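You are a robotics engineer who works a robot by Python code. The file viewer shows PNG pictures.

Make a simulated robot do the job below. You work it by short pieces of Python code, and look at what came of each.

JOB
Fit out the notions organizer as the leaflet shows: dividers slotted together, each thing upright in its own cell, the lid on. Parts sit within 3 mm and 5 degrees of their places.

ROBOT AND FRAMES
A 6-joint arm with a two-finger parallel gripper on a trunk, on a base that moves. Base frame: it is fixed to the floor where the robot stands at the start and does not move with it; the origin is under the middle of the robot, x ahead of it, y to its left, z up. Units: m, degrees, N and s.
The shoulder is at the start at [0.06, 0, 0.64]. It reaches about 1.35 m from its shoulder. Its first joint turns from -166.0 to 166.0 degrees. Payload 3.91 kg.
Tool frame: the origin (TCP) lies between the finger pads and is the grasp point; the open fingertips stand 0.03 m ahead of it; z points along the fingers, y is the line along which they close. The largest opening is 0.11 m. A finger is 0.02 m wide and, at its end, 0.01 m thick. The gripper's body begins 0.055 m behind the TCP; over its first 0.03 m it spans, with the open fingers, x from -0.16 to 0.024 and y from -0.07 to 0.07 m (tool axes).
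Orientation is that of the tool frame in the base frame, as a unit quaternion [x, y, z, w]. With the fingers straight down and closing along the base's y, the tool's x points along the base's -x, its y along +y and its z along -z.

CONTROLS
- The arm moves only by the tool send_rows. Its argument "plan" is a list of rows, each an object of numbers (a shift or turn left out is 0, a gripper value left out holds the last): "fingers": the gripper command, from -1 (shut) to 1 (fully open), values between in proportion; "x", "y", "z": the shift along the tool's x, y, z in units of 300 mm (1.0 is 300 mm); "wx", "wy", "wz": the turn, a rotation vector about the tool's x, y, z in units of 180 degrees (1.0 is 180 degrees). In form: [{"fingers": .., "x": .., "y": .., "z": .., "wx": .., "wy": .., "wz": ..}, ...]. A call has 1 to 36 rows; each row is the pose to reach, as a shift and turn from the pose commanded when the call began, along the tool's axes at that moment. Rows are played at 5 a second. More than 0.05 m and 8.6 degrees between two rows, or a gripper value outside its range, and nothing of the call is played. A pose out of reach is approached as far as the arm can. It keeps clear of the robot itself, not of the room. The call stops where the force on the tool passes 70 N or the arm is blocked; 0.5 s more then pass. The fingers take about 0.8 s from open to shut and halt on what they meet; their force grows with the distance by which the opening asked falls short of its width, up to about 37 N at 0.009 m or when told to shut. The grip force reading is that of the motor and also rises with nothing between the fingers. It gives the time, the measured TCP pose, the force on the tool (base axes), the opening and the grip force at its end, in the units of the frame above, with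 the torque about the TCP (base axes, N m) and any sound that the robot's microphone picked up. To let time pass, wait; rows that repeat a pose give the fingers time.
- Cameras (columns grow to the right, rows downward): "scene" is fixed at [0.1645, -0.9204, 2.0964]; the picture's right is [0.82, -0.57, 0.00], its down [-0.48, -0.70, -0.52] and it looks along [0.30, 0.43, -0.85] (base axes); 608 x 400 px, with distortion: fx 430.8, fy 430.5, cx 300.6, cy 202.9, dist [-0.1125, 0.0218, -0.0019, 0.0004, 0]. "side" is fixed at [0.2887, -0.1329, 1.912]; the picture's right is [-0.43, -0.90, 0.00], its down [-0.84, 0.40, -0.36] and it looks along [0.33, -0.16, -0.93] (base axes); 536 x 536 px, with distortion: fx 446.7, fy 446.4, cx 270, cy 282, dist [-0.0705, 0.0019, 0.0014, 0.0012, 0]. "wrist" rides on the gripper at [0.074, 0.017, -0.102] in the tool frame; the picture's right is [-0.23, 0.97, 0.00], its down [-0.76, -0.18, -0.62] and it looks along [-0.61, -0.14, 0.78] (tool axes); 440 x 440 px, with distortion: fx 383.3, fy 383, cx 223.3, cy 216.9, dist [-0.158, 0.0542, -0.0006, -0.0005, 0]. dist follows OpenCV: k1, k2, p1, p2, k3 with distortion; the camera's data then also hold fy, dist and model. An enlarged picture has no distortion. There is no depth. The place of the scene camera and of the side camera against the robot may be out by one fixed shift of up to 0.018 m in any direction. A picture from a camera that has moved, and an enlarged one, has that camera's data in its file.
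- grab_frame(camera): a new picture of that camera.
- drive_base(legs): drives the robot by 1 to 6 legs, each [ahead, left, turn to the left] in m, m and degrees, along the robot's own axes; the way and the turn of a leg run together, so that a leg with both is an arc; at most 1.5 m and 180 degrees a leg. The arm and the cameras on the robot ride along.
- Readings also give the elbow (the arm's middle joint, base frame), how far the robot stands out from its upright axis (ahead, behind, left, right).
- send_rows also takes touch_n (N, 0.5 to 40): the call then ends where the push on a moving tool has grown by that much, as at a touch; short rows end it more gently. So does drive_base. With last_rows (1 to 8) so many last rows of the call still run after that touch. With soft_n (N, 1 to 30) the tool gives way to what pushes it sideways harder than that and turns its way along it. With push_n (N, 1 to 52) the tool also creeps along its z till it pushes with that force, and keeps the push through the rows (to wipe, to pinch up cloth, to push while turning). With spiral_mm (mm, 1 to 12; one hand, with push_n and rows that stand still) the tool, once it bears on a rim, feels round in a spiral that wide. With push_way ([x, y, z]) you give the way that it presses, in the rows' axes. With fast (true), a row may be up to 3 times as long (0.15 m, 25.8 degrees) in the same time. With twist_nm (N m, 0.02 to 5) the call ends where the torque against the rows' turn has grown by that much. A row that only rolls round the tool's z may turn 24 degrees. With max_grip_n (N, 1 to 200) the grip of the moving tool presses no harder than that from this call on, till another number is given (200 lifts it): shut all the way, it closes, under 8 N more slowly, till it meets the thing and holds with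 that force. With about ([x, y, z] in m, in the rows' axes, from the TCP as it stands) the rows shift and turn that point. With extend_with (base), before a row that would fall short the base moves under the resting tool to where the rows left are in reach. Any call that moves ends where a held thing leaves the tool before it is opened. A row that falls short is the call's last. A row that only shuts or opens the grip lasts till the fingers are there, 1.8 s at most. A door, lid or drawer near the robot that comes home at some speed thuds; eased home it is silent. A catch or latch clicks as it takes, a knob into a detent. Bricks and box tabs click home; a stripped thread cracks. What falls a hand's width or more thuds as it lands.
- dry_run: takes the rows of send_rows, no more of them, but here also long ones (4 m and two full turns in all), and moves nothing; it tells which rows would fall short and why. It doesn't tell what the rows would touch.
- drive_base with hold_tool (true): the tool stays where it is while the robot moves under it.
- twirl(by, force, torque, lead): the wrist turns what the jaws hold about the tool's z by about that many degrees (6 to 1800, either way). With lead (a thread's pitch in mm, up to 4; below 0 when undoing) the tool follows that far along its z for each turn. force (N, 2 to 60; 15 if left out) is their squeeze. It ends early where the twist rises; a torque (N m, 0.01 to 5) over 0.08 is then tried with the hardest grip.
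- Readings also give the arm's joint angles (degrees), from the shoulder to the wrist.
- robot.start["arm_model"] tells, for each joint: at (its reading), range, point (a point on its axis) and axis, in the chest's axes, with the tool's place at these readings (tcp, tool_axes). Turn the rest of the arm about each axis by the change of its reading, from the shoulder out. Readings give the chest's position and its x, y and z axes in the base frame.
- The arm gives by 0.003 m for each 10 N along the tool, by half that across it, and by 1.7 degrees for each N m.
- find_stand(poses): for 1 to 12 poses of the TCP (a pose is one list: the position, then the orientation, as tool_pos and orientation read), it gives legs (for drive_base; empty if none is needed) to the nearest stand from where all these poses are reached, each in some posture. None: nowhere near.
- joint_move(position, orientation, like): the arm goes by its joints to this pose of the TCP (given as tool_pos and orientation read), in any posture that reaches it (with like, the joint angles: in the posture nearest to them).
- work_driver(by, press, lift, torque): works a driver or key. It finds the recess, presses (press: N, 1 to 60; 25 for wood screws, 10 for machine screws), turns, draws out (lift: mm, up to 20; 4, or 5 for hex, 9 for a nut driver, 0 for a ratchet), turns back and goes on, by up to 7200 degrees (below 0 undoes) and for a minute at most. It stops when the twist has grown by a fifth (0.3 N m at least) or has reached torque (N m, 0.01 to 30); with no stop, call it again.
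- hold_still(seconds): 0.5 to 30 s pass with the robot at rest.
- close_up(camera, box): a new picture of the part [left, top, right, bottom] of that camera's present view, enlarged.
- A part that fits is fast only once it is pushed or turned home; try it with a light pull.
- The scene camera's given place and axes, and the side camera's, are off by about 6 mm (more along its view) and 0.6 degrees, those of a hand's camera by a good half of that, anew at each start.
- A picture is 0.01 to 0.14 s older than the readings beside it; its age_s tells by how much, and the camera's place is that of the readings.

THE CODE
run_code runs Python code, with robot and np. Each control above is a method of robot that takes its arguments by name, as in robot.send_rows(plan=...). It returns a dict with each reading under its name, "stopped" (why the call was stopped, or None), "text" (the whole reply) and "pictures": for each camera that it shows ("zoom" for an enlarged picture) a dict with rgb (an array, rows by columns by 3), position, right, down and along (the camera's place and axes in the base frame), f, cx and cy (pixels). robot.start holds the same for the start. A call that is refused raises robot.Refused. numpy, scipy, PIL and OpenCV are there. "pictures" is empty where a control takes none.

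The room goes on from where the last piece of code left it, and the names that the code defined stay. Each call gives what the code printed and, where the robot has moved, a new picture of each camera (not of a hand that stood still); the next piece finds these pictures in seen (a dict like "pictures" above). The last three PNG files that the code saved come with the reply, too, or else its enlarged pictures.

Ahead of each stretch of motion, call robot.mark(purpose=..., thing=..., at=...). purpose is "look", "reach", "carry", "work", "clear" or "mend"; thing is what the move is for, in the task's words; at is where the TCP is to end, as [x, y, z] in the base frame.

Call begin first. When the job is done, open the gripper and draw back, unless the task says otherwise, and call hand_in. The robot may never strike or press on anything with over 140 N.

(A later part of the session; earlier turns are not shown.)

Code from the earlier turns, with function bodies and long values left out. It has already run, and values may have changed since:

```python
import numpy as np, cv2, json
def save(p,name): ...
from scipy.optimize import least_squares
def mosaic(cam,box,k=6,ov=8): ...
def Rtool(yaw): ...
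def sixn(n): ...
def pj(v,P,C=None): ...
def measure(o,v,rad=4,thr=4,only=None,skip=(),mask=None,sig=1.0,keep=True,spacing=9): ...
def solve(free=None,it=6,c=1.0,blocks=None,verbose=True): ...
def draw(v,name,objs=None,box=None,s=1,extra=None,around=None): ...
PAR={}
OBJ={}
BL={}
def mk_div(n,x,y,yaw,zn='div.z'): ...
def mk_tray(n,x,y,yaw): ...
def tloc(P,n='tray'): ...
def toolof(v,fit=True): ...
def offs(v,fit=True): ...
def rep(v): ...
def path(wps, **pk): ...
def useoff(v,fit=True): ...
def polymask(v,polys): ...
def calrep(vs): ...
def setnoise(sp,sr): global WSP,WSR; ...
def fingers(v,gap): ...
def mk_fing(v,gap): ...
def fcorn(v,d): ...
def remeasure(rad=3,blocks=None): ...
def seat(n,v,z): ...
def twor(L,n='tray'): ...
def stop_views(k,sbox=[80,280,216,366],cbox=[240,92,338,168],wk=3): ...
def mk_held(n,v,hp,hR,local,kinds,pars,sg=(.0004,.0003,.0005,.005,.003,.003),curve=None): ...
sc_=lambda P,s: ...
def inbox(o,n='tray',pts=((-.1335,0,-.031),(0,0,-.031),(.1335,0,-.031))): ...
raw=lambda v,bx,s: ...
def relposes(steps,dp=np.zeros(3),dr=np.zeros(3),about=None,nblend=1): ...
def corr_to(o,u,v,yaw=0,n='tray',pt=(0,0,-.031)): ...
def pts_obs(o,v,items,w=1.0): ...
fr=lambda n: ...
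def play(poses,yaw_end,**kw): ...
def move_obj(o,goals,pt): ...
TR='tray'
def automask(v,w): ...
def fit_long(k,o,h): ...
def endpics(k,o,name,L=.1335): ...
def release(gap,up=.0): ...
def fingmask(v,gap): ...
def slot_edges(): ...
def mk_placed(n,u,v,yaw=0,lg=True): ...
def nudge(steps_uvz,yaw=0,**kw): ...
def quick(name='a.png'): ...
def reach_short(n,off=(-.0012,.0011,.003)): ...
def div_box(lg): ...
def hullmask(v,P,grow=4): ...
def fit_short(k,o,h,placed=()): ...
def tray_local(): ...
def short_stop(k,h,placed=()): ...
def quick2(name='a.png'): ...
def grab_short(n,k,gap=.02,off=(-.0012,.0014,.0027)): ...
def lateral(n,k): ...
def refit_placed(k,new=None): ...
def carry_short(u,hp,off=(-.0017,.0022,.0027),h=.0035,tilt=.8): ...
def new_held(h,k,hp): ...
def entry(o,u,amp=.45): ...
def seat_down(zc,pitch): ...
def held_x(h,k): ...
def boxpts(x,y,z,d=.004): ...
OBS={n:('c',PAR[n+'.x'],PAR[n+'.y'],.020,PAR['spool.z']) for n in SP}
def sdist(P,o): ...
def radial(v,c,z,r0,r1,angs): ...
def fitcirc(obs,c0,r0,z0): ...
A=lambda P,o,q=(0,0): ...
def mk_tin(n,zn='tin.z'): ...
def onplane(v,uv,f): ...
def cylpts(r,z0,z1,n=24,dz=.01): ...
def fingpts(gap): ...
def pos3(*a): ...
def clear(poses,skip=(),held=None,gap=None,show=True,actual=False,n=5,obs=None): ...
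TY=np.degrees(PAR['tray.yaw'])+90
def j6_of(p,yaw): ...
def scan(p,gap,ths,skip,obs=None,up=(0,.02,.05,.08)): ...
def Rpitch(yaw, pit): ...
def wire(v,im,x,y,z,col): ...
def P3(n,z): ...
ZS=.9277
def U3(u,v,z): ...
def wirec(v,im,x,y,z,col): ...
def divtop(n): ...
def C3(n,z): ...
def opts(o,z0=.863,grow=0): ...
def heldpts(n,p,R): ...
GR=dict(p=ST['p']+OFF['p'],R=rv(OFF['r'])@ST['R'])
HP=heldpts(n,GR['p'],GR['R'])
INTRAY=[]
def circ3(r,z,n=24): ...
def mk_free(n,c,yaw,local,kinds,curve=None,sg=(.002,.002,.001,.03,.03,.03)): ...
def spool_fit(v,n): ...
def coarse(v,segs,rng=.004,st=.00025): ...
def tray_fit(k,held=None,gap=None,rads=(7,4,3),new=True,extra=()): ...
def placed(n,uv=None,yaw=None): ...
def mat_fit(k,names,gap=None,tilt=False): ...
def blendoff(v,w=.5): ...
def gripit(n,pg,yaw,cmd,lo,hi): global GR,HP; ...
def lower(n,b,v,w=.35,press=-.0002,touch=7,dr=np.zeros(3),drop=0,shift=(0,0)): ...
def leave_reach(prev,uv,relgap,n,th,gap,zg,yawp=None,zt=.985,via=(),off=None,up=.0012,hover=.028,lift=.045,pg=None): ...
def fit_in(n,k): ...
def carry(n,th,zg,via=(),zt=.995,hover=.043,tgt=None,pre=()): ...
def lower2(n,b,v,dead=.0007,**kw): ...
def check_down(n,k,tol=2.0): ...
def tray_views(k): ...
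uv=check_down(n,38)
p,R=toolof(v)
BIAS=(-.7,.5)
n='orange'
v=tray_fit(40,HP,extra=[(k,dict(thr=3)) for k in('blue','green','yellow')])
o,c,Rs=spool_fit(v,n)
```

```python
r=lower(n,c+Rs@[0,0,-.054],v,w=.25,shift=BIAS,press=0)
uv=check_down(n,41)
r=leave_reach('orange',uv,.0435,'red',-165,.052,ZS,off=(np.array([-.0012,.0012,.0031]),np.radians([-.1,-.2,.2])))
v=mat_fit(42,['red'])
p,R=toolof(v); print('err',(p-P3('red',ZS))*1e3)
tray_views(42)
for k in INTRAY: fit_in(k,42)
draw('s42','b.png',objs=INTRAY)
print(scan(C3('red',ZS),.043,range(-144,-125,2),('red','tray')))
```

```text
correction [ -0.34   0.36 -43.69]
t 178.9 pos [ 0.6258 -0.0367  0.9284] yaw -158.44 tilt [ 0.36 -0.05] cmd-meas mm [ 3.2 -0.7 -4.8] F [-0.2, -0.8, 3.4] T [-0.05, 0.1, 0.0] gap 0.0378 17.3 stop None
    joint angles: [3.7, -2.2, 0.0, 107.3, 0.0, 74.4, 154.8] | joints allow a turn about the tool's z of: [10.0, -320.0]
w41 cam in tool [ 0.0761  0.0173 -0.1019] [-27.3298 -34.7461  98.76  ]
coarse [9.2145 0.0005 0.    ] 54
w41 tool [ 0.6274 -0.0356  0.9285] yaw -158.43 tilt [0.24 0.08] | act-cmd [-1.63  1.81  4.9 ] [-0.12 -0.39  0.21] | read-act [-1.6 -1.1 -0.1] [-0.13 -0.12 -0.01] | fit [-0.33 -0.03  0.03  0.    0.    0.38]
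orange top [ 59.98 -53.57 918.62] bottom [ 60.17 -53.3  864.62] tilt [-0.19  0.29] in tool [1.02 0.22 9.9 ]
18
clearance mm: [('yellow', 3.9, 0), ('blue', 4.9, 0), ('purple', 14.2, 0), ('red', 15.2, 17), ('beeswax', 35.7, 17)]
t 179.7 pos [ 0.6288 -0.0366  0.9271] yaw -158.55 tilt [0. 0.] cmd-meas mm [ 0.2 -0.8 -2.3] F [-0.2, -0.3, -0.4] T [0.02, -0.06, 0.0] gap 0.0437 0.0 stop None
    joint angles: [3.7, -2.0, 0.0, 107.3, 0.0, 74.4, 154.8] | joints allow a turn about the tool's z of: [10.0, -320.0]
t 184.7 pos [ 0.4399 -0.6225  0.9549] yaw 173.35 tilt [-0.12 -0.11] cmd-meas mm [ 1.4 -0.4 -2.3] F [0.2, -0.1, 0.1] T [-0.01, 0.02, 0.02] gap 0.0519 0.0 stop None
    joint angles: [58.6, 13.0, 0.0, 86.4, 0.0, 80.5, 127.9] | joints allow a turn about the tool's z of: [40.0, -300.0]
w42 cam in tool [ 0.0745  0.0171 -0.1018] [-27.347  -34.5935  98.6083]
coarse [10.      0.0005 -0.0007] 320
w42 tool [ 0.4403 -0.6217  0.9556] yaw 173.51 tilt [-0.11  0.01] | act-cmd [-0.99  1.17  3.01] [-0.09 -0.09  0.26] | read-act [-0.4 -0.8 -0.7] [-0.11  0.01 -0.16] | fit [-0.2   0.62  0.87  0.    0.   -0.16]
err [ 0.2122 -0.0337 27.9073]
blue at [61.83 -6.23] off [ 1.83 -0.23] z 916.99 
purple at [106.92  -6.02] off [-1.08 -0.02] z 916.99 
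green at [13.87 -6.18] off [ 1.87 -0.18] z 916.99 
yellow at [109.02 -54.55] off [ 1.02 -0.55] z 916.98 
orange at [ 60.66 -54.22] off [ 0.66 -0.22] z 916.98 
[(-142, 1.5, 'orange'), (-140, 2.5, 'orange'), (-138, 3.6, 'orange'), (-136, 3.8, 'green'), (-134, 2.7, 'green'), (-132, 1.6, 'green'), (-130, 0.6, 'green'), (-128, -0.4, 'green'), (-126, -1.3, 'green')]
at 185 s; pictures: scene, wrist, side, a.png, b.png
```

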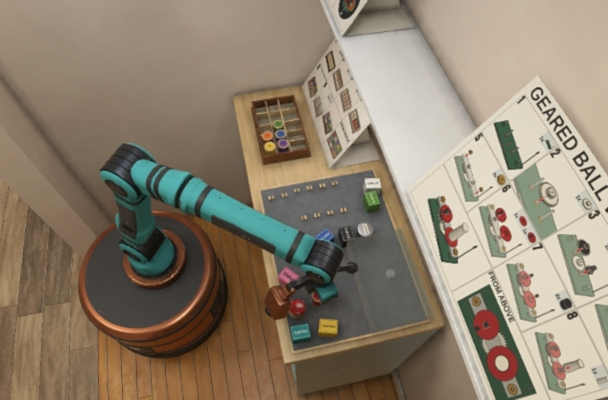

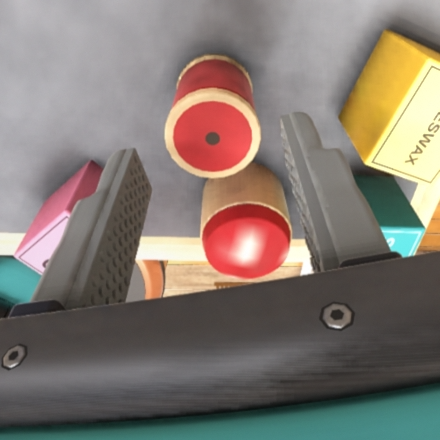

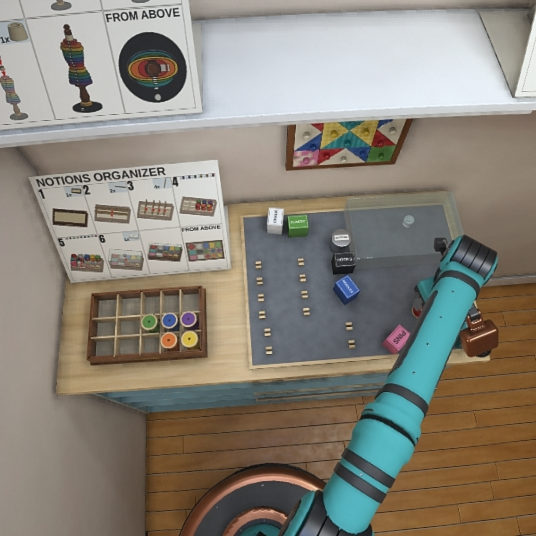

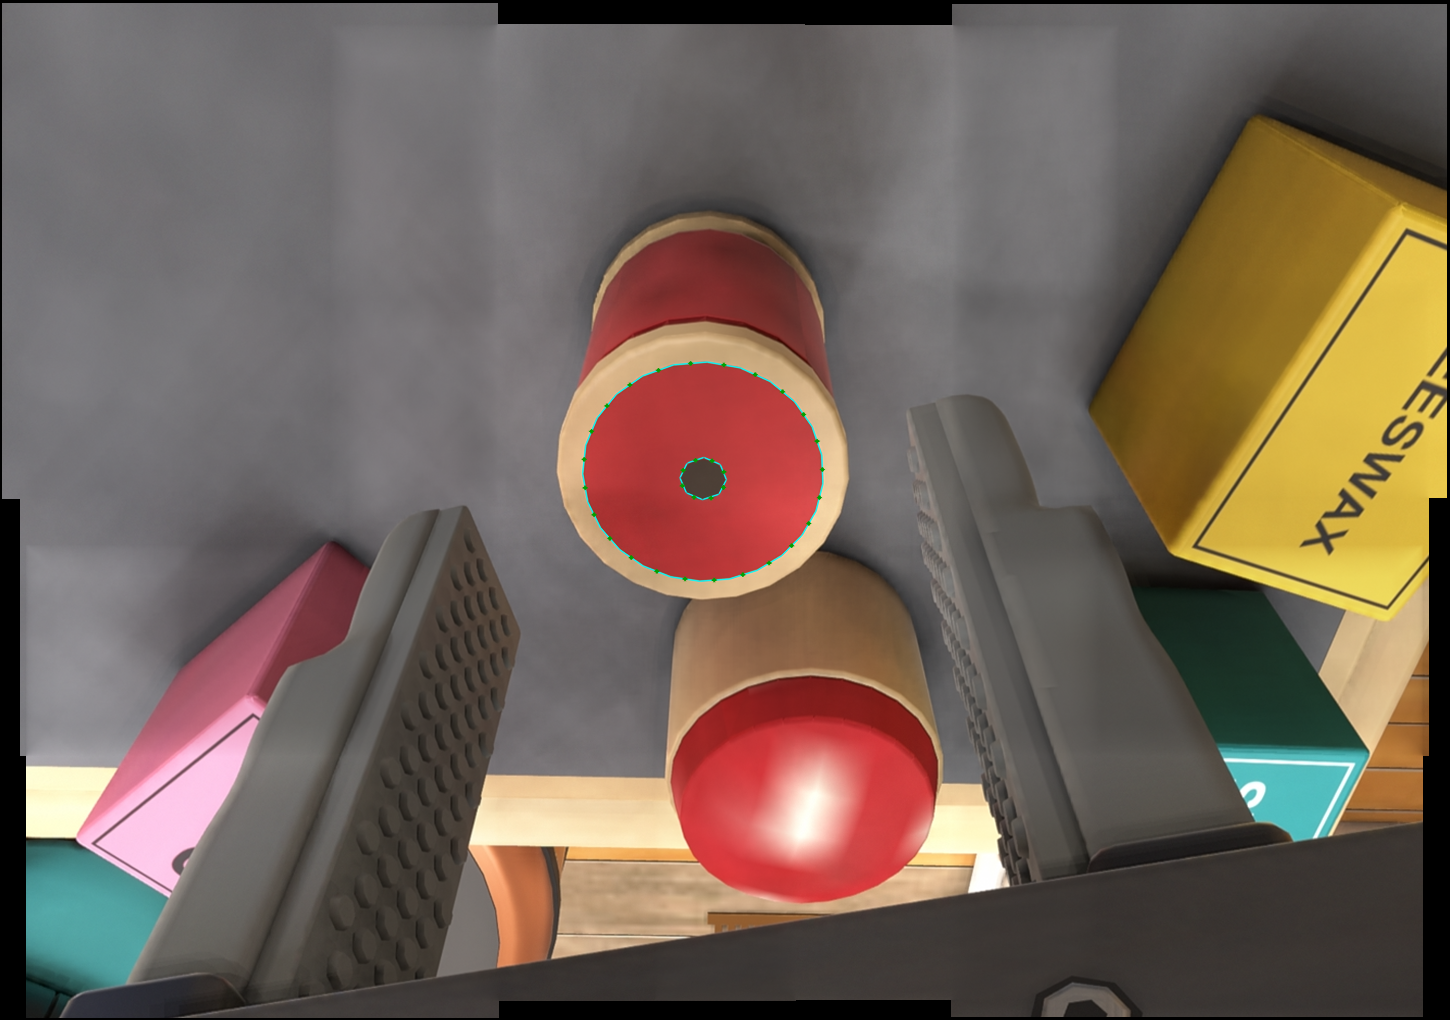

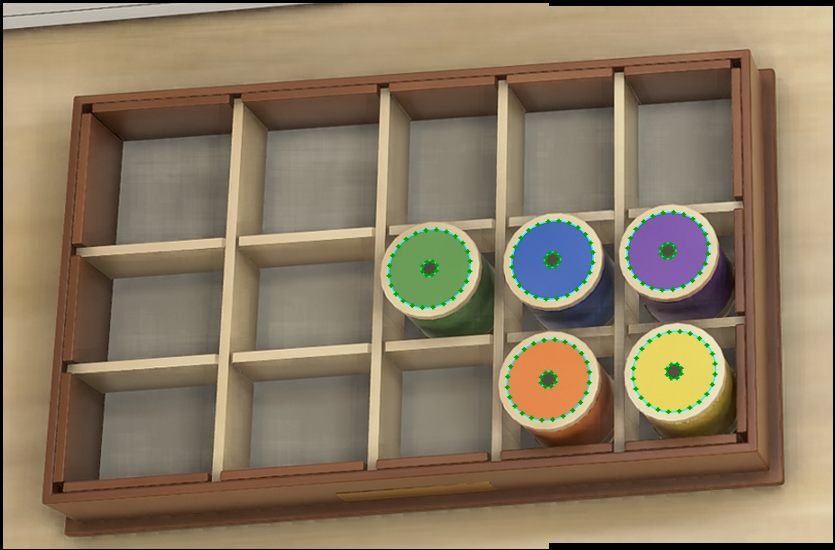

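```python
n='red'; blendoff(v,.4)
gripit(n,P3(n,ZS),TY-165,.033,.034,.040)
r=carry(n,-137,ZS)
v=tray_fit(43,HP,extra=[(k,dict(thr=3)) for k in('blue','green')]); o,c,Rs=spool_fit(v,n); draw(v,'a.png',objs=['grid',o]+INTRAY)
save(mosaic('side',[25,160,230,290],6),'b.png')
```

```text
clearance mm: [('beeswax', 29.9, 2), ('cushion', 38.7, 2), ('pins', 40.5, 2)]
t 185.9 pos [ 0.4405 -0.6216  0.9268] yaw 173.46 tilt [-0.12 -0.11] cmd-meas mm [ 0.7 -1.3 -2.2] F [-0.7, 1.2, -0.2] T [0.01, -0.01, 0.02] gap 0.0519 0.0 stop None
    joint angles: [58.6, 13.2, 0.0, 89.0, 0.0, 77.7, 127.9] | joints allow a turn about the tool's z of: [40.0, -300.0]
t 186.4 pos [ 0.4407 -0.6219  0.927 ] yaw 173.46 tilt [-0.11  0.01] cmd-meas mm [ 0.5 -1.  -2.4] F [-0.1, -0.5, 0.2] T [0.02, 0.0, 0.02] gap 0.0377 16.2 stop None
    mean force: [-0.14, -0.42, 0.29] | joint angles: [58.6, 13.2, 0.0, 88.9, 0.0, 77.8, 128.0] | joints allow a turn about the tool's z of: [40.0, -300.0]
20
clearance mm: [('tray', 7.4, 19), ('green', 9.9, 19), ('orange', 10.5, 19), ('yellow', 13.2, 16), ('purple', 14.0, 15)]
t 191.5 pos [0.6447 0.011  0.97  ] yaw -158.57 tilt [0.2  0.16] cmd-meas mm [ 2.3 -4.2 -2.7] F [-0.2, 0.1, -0.6] T [0.03, -0.02, -0.02] gap 0.0377 16.0 stop None
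    joint angles: [-0.9, -1.2, 0.0, 101.8, 0.2, 79.0, 159.4] | joints allow a turn about the tool's z of: [10.0, -330.0]
w43 cam in tool [ 0.0739  0.0185 -0.1022] [-27.4117 -34.5411  98.7043]
coarse [ 8.6443  0.0005 -0.001 ] 72
w43 tool [0.6449 0.0108 0.9703] yaw -158.49 tilt [0.19 0.17] | act-cmd [-2.05  3.9   2.99] [-0.03 -0.34  0.16] | read-act [-0.2  0.2 -0.3] [-0.01 -0.02 -0.08] | fit [-0.29  0.92  0.07  0.    0.   -0.41]
red top [ 10.44 -54.38 960.77] bottom [ 10.5  -53.86 906.77] tilt [-0.48  0.26] in tool [0.94 0.19 9.53]
at 192 s; pictures: scene, wrist, side, a.png, b.png
```

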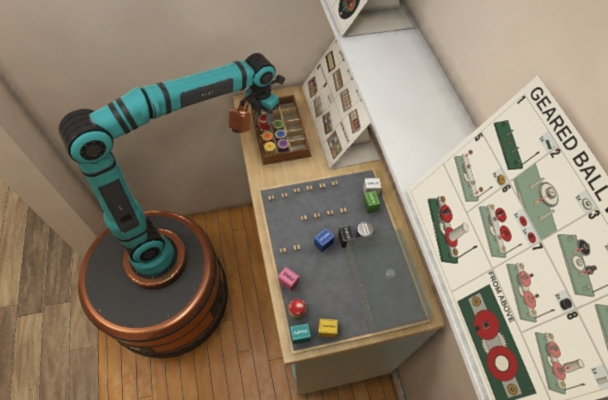

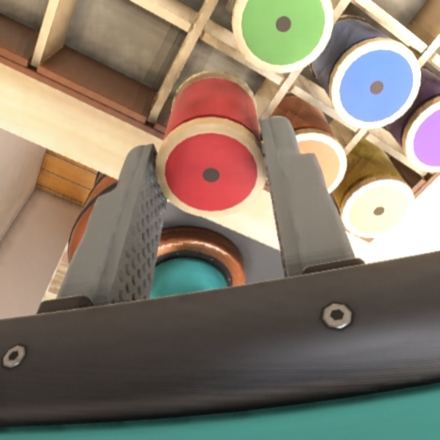

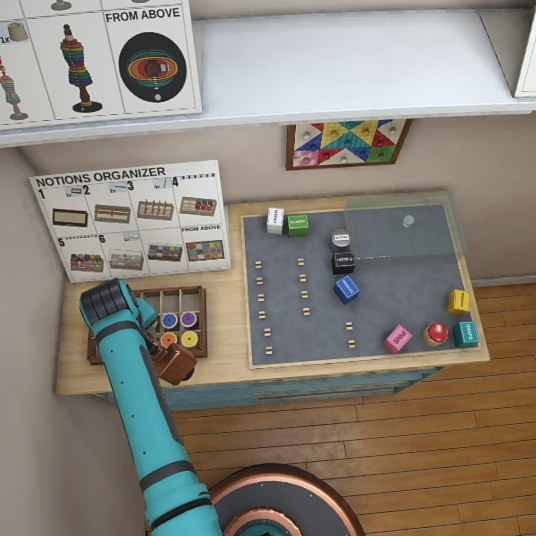

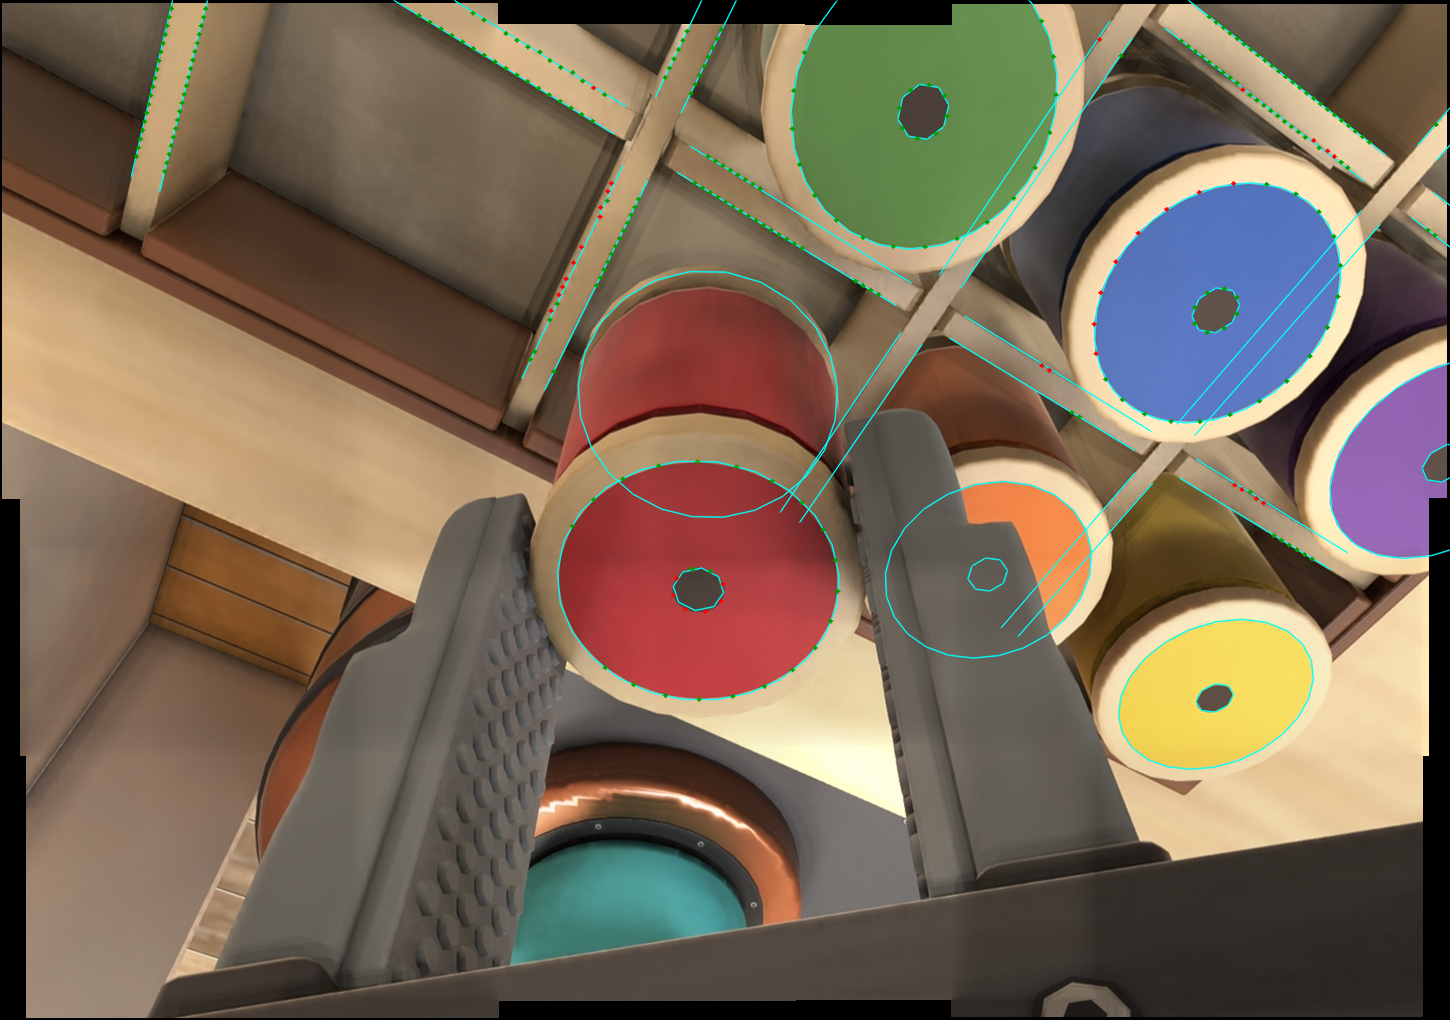

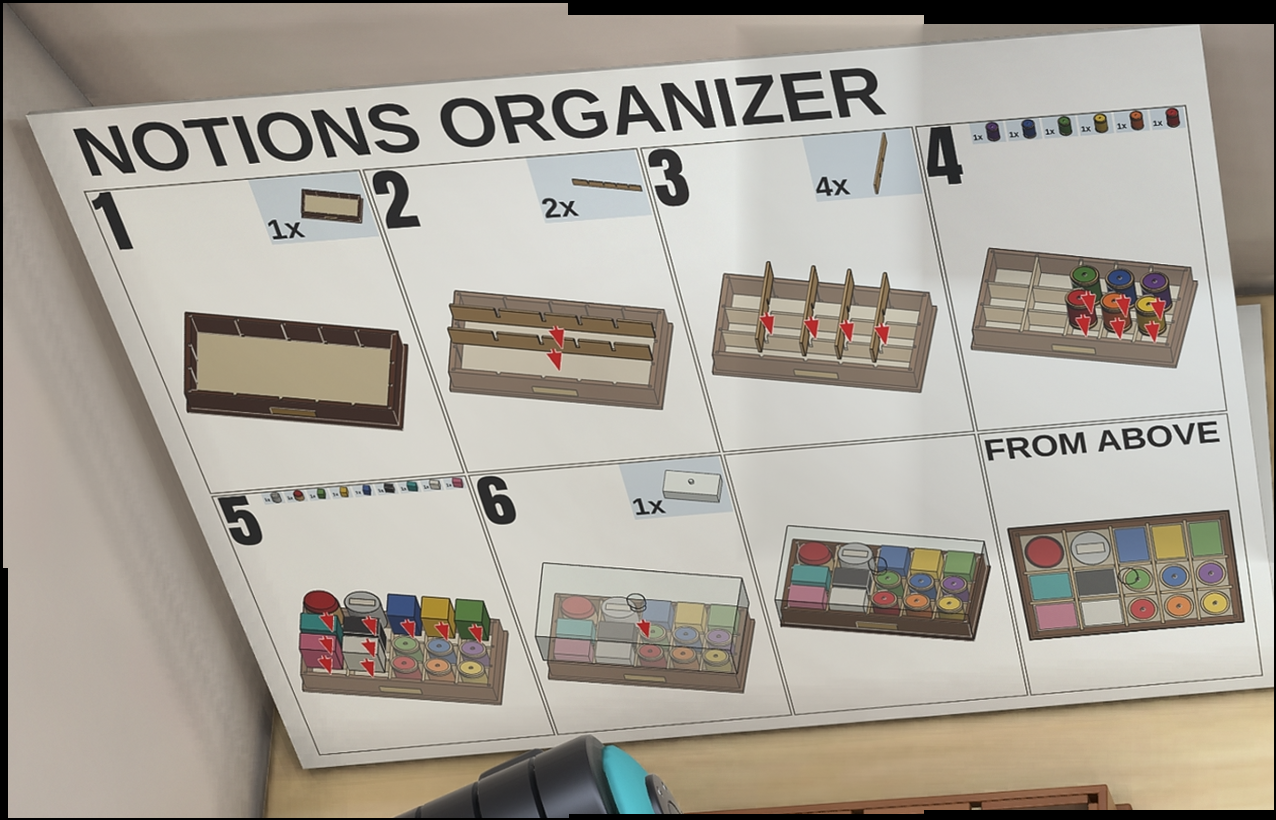

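```python
r=lower(n,c+Rs@[0,0,-.054],v,w=.25,shift=(-.2,.7),press=0)
uv=check_down(n,44,2.2); placed('red',uv)
TIP=.0247
def lang(n): return np.degrees(OBS[n][3]-PAR[TR+'.yaw'])
def gpose(c,th,pit,zlow,offx=0):
    """grip pose over centre c (xy): lowest finger corner at zlow; offx shifts the TCP toward the camera side"""
    R=Rpitch(th+TY,pit); a=np.radians(abs(pit)); p=np.r_[c[0],c[1],0]+Rtool(th+TY)@[offx,0,0]
    p=p-R@[0,0,TIP-.005]; p[2]=zlow+TIP*np.cos(a)+.0102*np.sin(a); return p,R
PLAN=dict(cushion=(-90,-90,0,.8993,0,.0495),elastic=(lang('elastic')-90,0,-12,.9005,0,.038),needles=(lang('needles')+90,0,-12,.9005,0,.038),beeswax=(lang('beeswax')-270,0,-8,.9060,0,.038),
 tin=(-90+np.degrees(PAR['tin.yaw']-PAR[TR+'.yaw']),-90,0,.9012,0,.048),chalk=(lang('chalk')-180,0,0,.9005,.021,.050),pins=(lang('pins')-270,-90,0,.9012,0,.038),snaps=(lang('snaps')-360,0,0,.9012,0,.050),hooks=(lang('hooks')-90,-90,0,.9068,0,.038))
ob=dict(OBS); FIN=dict(cushion=None,tin=None,elastic=90,needles=90,beeswax=90,chalk=0,pins=0,snaps=0,hooks=0); DROP=dict(beeswax=.0077,hooks=.009)
for k,(t1,t2,pit,zl,ox,w) in PLAN.items():
    p,R=gpose(ob[k][1:3],t1,pit,zl,ox); a=clear([(p+[0,0,h],R,w+.007) for h in(0,.005,.01,.02,.04,.06)],skip=(k,),show=False,actual=True,obs=ob)
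    p2,R2=gpose(C3(k,0),t2,pit,zl+DROP.get(k,0),ox); b=clear([(p2+[0,0,h],R2,w+.005) for h in(0,.005,.01,.02,.04,.06)],skip=(k,),show=False,actual=True,obs=ob)
    print(k,round(t1,1),'j6',round(j6_of(p,t1+TY)),'pick',[(x,round(d*1e3,1)) for x,(d,i) in a[:3]],'place',[(x,round(d*1e3,1)) for x,(d,i) in b[:4]])
    o=ob[k]; cc=C3(k,0); ob[k]=(o[0],cc[0],cc[1])+(o[3:] if o[0]=='c' else (PAR[TR+'.yaw']+np.radians(FIN[k]),)+o[4:])
```

```text
correction [ -0.52  -0.36 -44.  ]
t 194.0 pos [0.6435 0.0064 0.9282] yaw -158.68 tilt [0.09 0.13] cmd-meas mm [ 3.   0.1 -4.9] F [-1.9, 0.3, 5.9] T [0.02, 0.06, -0.02] gap 0.0377 16.1 stop None
    joint angles: [-0.7, -0.5, 0.0, 105.6, 0.3, 74.7, 159.1] | joints allow a turn about the tool's z of: [10.0, -330.0]
w44 cam in tool [ 0.0766  0.0169 -0.1022] [-27.3331 -34.6624  98.583 ]
coarse [ 8.9357  0.0008 -0.0005] 55
w44 tool [0.6449 0.0084 0.928 ] yaw -158.49 tilt [0.   0.28] | act-cmd [-1.55  1.95  4.7 ] [ 0.08 -0.15  0.15] | read-act [-1.4 -2.   0.2] [-0.15 -0.09 -0.19] | fit [-0.88  0.59 -0.54  0.    0.    0.34]
red top [ 12.59 -53.56 918.5 ] bottom [ 12.72 -53.47 864.5 ] tilt [-0.03  0.17] in tool [0.96 0.2  9.5 ]
cushion -90 j6 48 pick [('beeswax', 40.5), ('snaps', 42.7), ('pins', 59.3)] place [('tray', 0.5), ('left wall', 9.2), ('blue', 62.0), ('green', 62.0)]
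elastic -89.9 j6 80 pick [('board', 9.4), ('chalk', 22.3), ('leaflet', 47.0)] place [('tray', 1.7), ('blue', 22.4), ('leaflet', 25.3), ('purple', 26.3)]
needles 28.6 j6 -51 pick [('hooks', 27.5), ('lid', 41.1), ('tin', 83.7)] place [('tray', 1.7), ('blue', 23.1), ('leaflet', 25.3), ('green', 26.1)]
beeswax -16.7 j6 -25 pick [('snaps', 36.6), ('lid', 101.8), ('pins', 117.9)] place [('needles', 0.7), ('elastic', 0.7), ('tray', 14.9), ('leaflet', 20.1)]
tin -89.8 j6 71 pick [('hooks', 2.1), ('lid', 17.6), ('knob', 27.9)] place [('tray', 2.4), ('needles', 24.6), ('green', 28.8), ('cushion', 31.2)]
chalk -100.2 j6 95 pick [('leaflet', -1.3), ('board', 0.2), ('back wall', 20.0)] place [('red', 0.3), ('tray', 1.7), ('orange', 40.1), ('green', 40.8)]
pins -49.1 j6 14 pick [('snaps', 78.6), ('lid', 82.5), ('knob', 141.4)] place [('tray', 2.4), ('left wall', 9.2), ('chalk', 24.7), ('cushion', 40.6)]
snaps -91.1 j6 45 pick [('lid', 153.0), ('shelf', 207.3), ('knob', 230.2)] place [('tray', 2.4), ('chalk', 18.6), ('pins', 18.7), ('tin', 23.5)]
hooks -89.8 j6 70 pick [('lid', 18.5), ('knob', 42.6), ('shelf', 115.5)] place [('tin', 0.6), ('chalk', 2.8), ('tray', 17.0), ('needles', 24.8)]
at 194 s; pictures: scene, wrist, side, 890_zoom.png, 891_zoom.png, 892_zoom.png
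```

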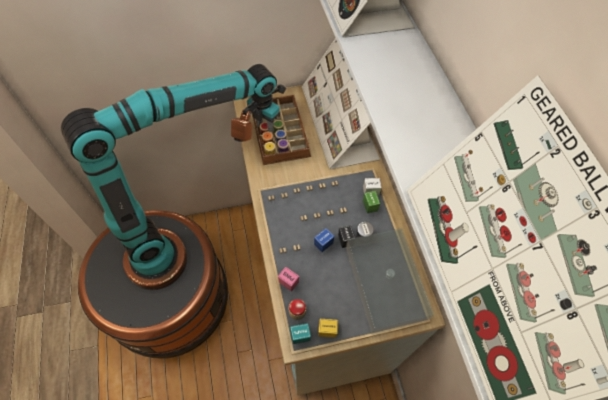

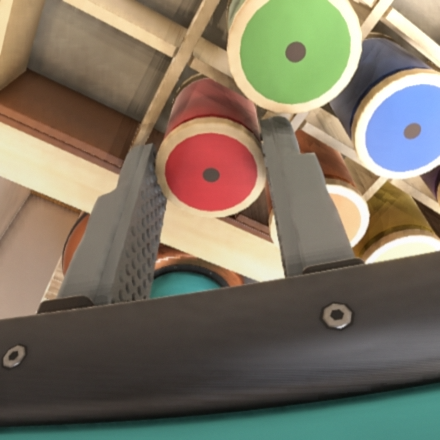

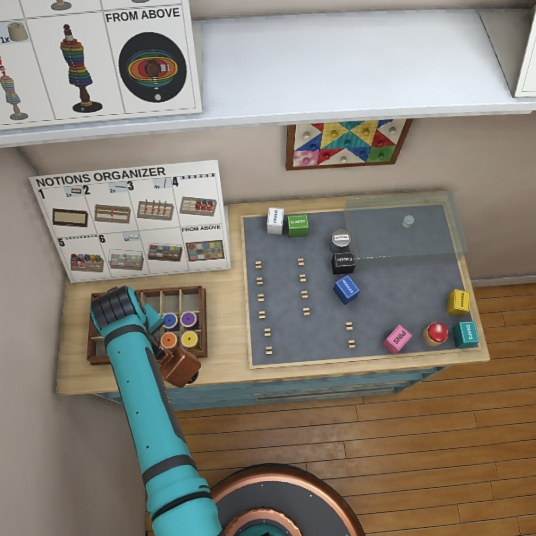

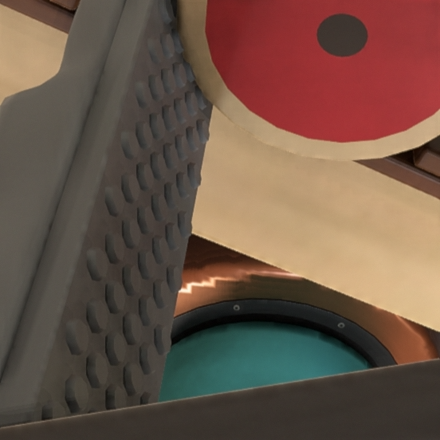

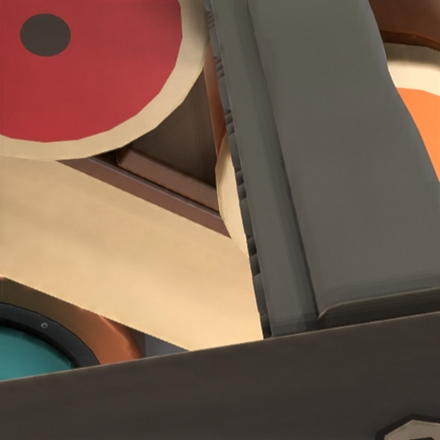

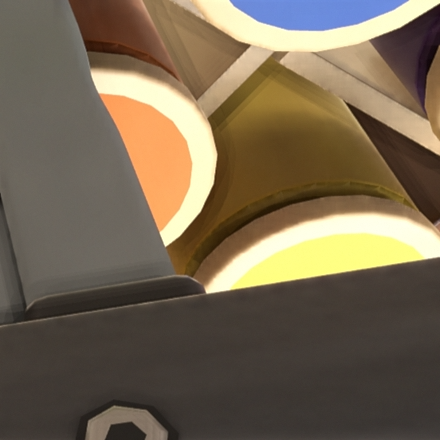

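```python
ZC=.8993+TIP
print(scan(C3('cushion',ZC),.056,range(-135,-40,10),('cushion','tray')))
print(scan(P3('cushion',ZC),.062,range(-180,-80,10),('cushion',)))
r=leave_reach('red',uv,.0435,'cushion',-140,.064,ZC,off=(np.array([-.0012,.0012,.0031]),np.radians([-.1,-.2,.2])),hover=.027)
v=mat_fit(45,['snaps','beeswax'])
p,R=toolof(v); print('err',(p-P3('cushion',ZC))*1e3)
o=OBS['cushion']; cush_loc=np.concatenate([circ3(.022,0),circ3(.0235,-.009),circ3(.02475,-.009),circ3(.02475,-.049)])
oc=mk_free('cushion@'+v,[o[1],o[2],o[4]],0,cush_loc,[0]*96,range(96)); draw(v,'a.png',objs=['snaps','beeswax',oc])
tray_views(45)
for k in INTRAY: fit_in(k,45)
draw('s45','b.png',objs=INTRAY)
```

```text
[(-135, 47.0, 'left wall'), (-125, 33.7, 'left wall'), (-115, 23.0, 'left wall'), (-105, 15.1, 'left wall'), (-95, 10.3, 'left wall'), (-85, 8.8, 'left wall'), (-75, 9.5, 'left wall'), (-65, 9.0, 'left wall'), (-55, 11.7, 'left wall'), (-45, 9.0, 'leaflet')]
[(-180, 11.1, 'snaps'), (-170, 10.1, 'snaps'), (-160, 10.5, 'snaps'), (-150, 12.1, 'snaps'), (-140, 15.0, 'snaps'), (-130, 20.2, 'snaps'), (-120, 26.2, 'beeswax'), (-110, 27.8, 'beeswax'), (-100, 32.9, 'beeswax'), (-90, 40.0, 'beeswax')]
20
clearance mm: [('orange', 2.9, 0), ('green', 5.4, 0), ('cushion', 15.6, 19), ('blue', 15.6, 0), ('snaps', 19.4, 19)]
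t 194.7 pos [0.6437 0.0072 0.9273] yaw -158.68 tilt [0.09 0.13] cmd-meas mm [ 2.8 -0.7 -2.8] F [0.3, -0.2, 0.0] T [-0.02, 0.03, 0.0] gap 0.0436 0.0 stop None
    joint angles: [-0.6, -0.5, 0.0, 105.8, 0.3, 74.6, 159.1] | joints allow a turn about the tool's z of: [10.0, -330.0]
t 200.0 pos [ 0.372  -0.6164  0.95  ] yaw -161.58 tilt [-0.11 -0.02] cmd-meas mm [ 0.4  0.4 -2.1] F [0.4, 0.5, -0.5] T [0.01, 0.01, -0.03] gap 0.0644 0.0 stop None
    joint angles: [63.2, 9.3, 0.0, 91.7, 0.0, 78.9, 98.4] | joints allow a turn about the tool's z of: [70.0, -270.0]
w45 cam in tool [ 0.0741  0.0177 -0.1041] [-27.3251 -34.5342  98.7485]
coarse [10.     -0.0015 -0.0002] 27
w45 tool [ 0.3747 -0.6165  0.9516] yaw -161.91 tilt [-0.08  0.04] | act-cmd [ 2.22 -0.54  3.72] [-0.06 -0.12 -0.16] | read-act [-2.7  0.1 -1.6] [-0.06  0.04  0.32] | fit [ 2.22 -0.39 -0.38  0.    0.   -6.67]
err [ 3.4211 -1.7421 27.6155]
blue at [61.82 -6.23] off [ 1.82 -0.23] z 916.96 
purple at [106.91  -6.01] off [-1.09 -0.01] z 916.96 
green at [13.86 -6.18] off [ 1.86 -0.18] z 916.97 
yellow at [109.02 -54.55] off [ 1.02 -0.55] z 916.97 
orange at [ 60.66 -54.22] off [ 0.66 -0.22] z 916.97 
red at [ 13.19 -54.46] off [ 1.19 -0.46] z 916.97
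at 200 s; pictures: scene, wrist, side, a.png, b.png
```

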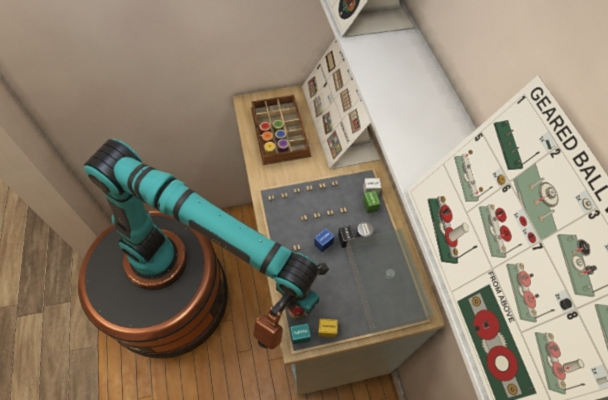

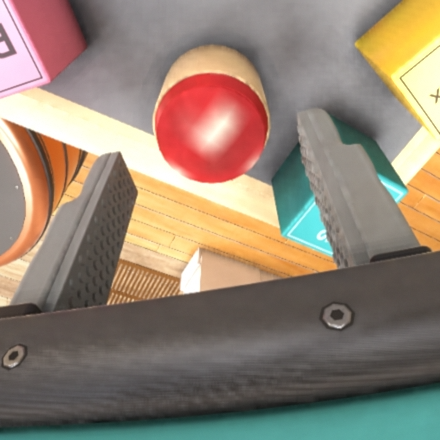

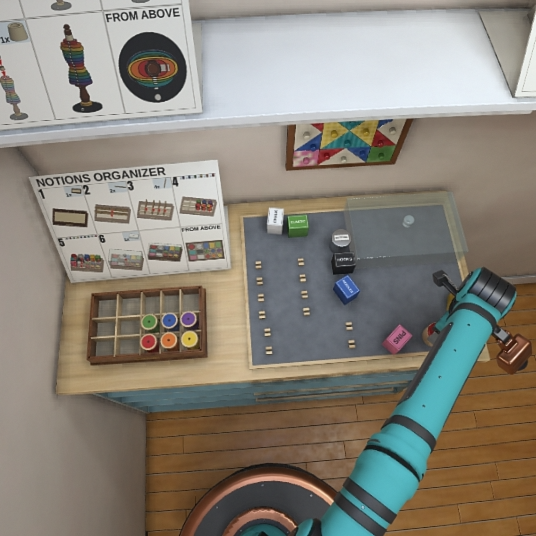

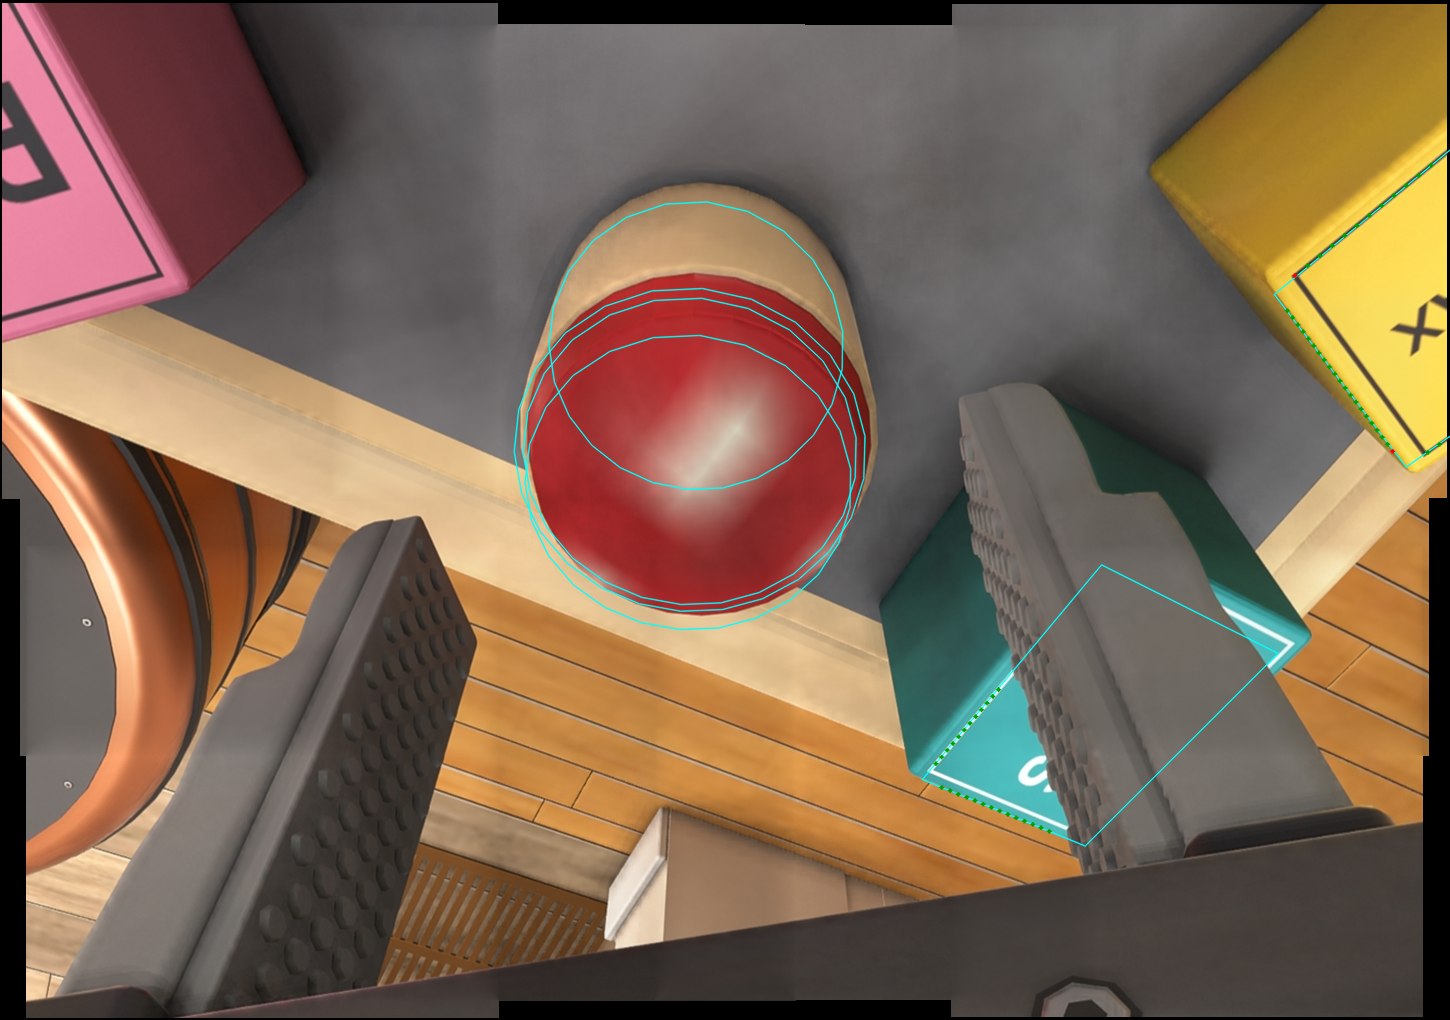

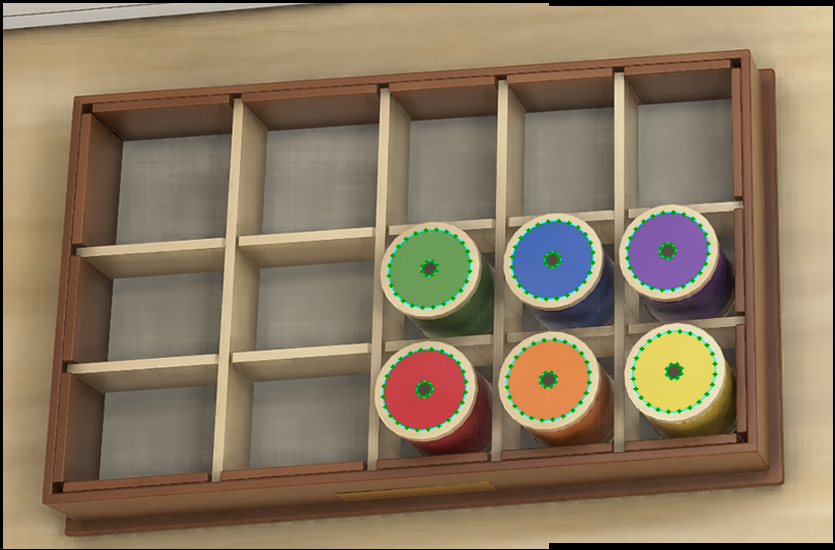

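```python
def corner_init(v,pts):
    for k in [k for k in BL if k[1]==v]: BL.pop(k)
    keys=[v+'_%d'%j for j in(0,1,2,5)]
    for k in sixn(v+'_'): PAR[k]=0
    W=[]
    for n,uv in pts:
        C=OBJ[n]['fn']()[:,0]; W.append(C[np.argmin(np.linalg.norm(pj(v,C)-uv,axis=1))])
    W=np.array(W); U=np.array([uv for n,uv in pts],float)
    def f(x):
        for k,a in zip(keys,x): PAR[k]=a
        return np.r_[(pj(v,W)-U).ravel()/2,x/.002]
    s=least_squares(f,np.zeros(4),x_scale=.001,diff_step=None); f(s.x); print(s.x,s.fun.round(1))
def refine(v,names,rads=(4,3)):
    for rad in rads:
        for n in names: measure(n,v,rad=rad,thr=3)
        solve(free=[v+'_%d'%j for j in(0,1,2,5)],verbose=False)
    rep(v)
corner_init(v,[('pins',(162,274)),('beeswax',(1296,277)),('beeswax',(1426,452)),('snaps',(931,771)),('snaps',(1290,645))])
refine(v,['pins','snaps','beeswax'])
p,R=toolof(v); print('err',(p-P3('cushion',ZC))*1e3)
draw(v,'a.png',objs=['snaps','beeswax','pins',oc])
```

```text
[-0.0007  0.0013 -0.0011  0.0002] [-0.1  0.1 -0.4 -0.3 -0.4  1.1 -0.2 -0.4  1.1 -0.7 -0.4  0.6 -0.6  0.1]
w45 tool [ 0.3717 -0.6155  0.9508] yaw -161.54 tilt [-0.08  0.04] | act-cmd [-0.76  0.46  2.86] [-0.06 -0.12  0.2 ] | read-act [ 0.3 -0.9 -0.8] [-0.06  0.04 -0.04] | fit [-0.81  1.08 -1.24  0.    0.   -0.35]
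err [ 0.4396 -0.7436 26.7592]
at 200 s; pictures: a.png
```

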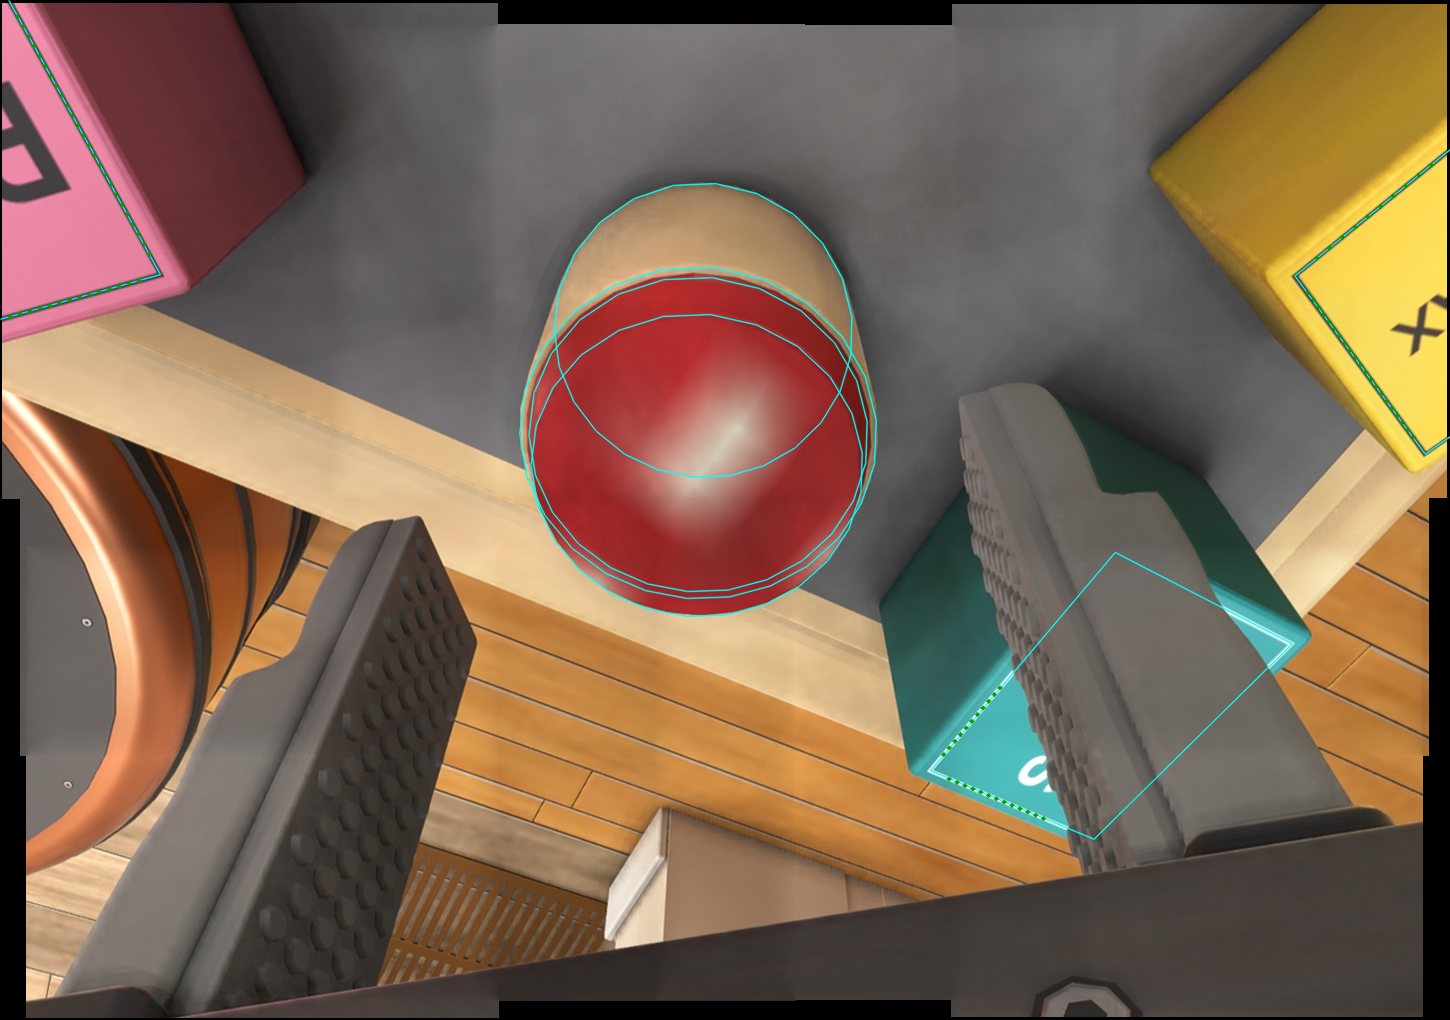

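```python
n='cushion'; blendoff(v,.5); ZC=.8990+TIP
gripit(n,P3(n,ZC),TY-140,.044,.046,.052)
r=carry(n,-122,ZC,zt=.99,hover=.044)
v=tray_fit(46,HP)
p,R=toolof(v); top=p+R@(GR['R'].T@(P3(n,OBS[n][4])-GR['p'])); Rs=R@GR['R'].T
oc=mk_free('cushion@'+v,top,0,cush_loc@Rs.T,[0]*96,range(96)); draw(v,'a.png',objs=['grid',oc]); print(tloc(top[None])*1e3)
```

```text
clearance mm: [('snaps', 14.1, 1), ('beeswax', 25.4, 2), ('pins', 29.2, 2)]
t 201.3 pos [ 0.3725 -0.6148  0.9248] yaw -161.58 tilt [-0.11 -0.02] cmd-meas mm [-0.3 -0.8 -4.1] F [-0.7, 0.3, -0.8] T [-0.03, 0.02, 0.0] gap 0.0644 0.0 stop None
    joint angles: [63.2, 9.5, 0.0, 94.3, 0.0, 76.2, 98.4] | joints allow a turn about the tool's z of: [70.0, -270.0]
t 202.2 pos [ 0.3706 -0.6142  0.9259] yaw -161.70 tilt [-0.09 -0.13] cmd-meas mm [ 1.6 -1.4 -5.2] F [0.6, 0.6, 1.5] T [-0.03, 0.01, 0.0] gap 0.0483 15.1 stop None
    mean force: [-0.34, -0.43, 0.49] | joint angles: [63.2, 9.4, 0.0, 94.3, 0.0, 76.1, 98.5] | joints allow a turn about the tool's z of: [70.0, -270.0]
23
clearance mm: [('tray', 8.4, 22), ('purple', 12.2, 16), ('blue', 12.3, 17), ('green', 12.3, 18), ('pins', 16.6, 4)]
t 208.0 pos [0.7816 0.0797 0.9666] yaw -143.42 tilt [ 0.04 -0.11] cmd-meas mm [ 2.1 -4.3 -2.3] F [0.4, -0.5, -0.3] T [0.0, -0.03, 0.0] gap 0.0483 14.9 stop None
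    joint angles: [-6.3, 12.3, 0.0, 86.0, -0.1, 81.3, 149.8] | joints allow a turn about the tool's z of: [20.0, -320.0]
w46 cam in tool [ 0.0739  0.0175 -0.1021] [-27.3776 -34.4023  98.8087]
coarse [10.      0.0008  0.    ] 20
w46 tool [0.7813 0.0794 0.9671] yaw -143.38 tilt [ 0.16 -0.12] | act-cmd [-2.43  3.95  2.76] [-0.32 -0.31  0.26] | read-act [ 0.3  0.3 -0.5] [ 0.01  0.12 -0.04] | fit [-0.74 -0.17  0.49  0.    0.   -0.28]
[[-102.923    46.4539  955.2452]]
at 208 s; pictures: scene, wrist, side, a.png
```

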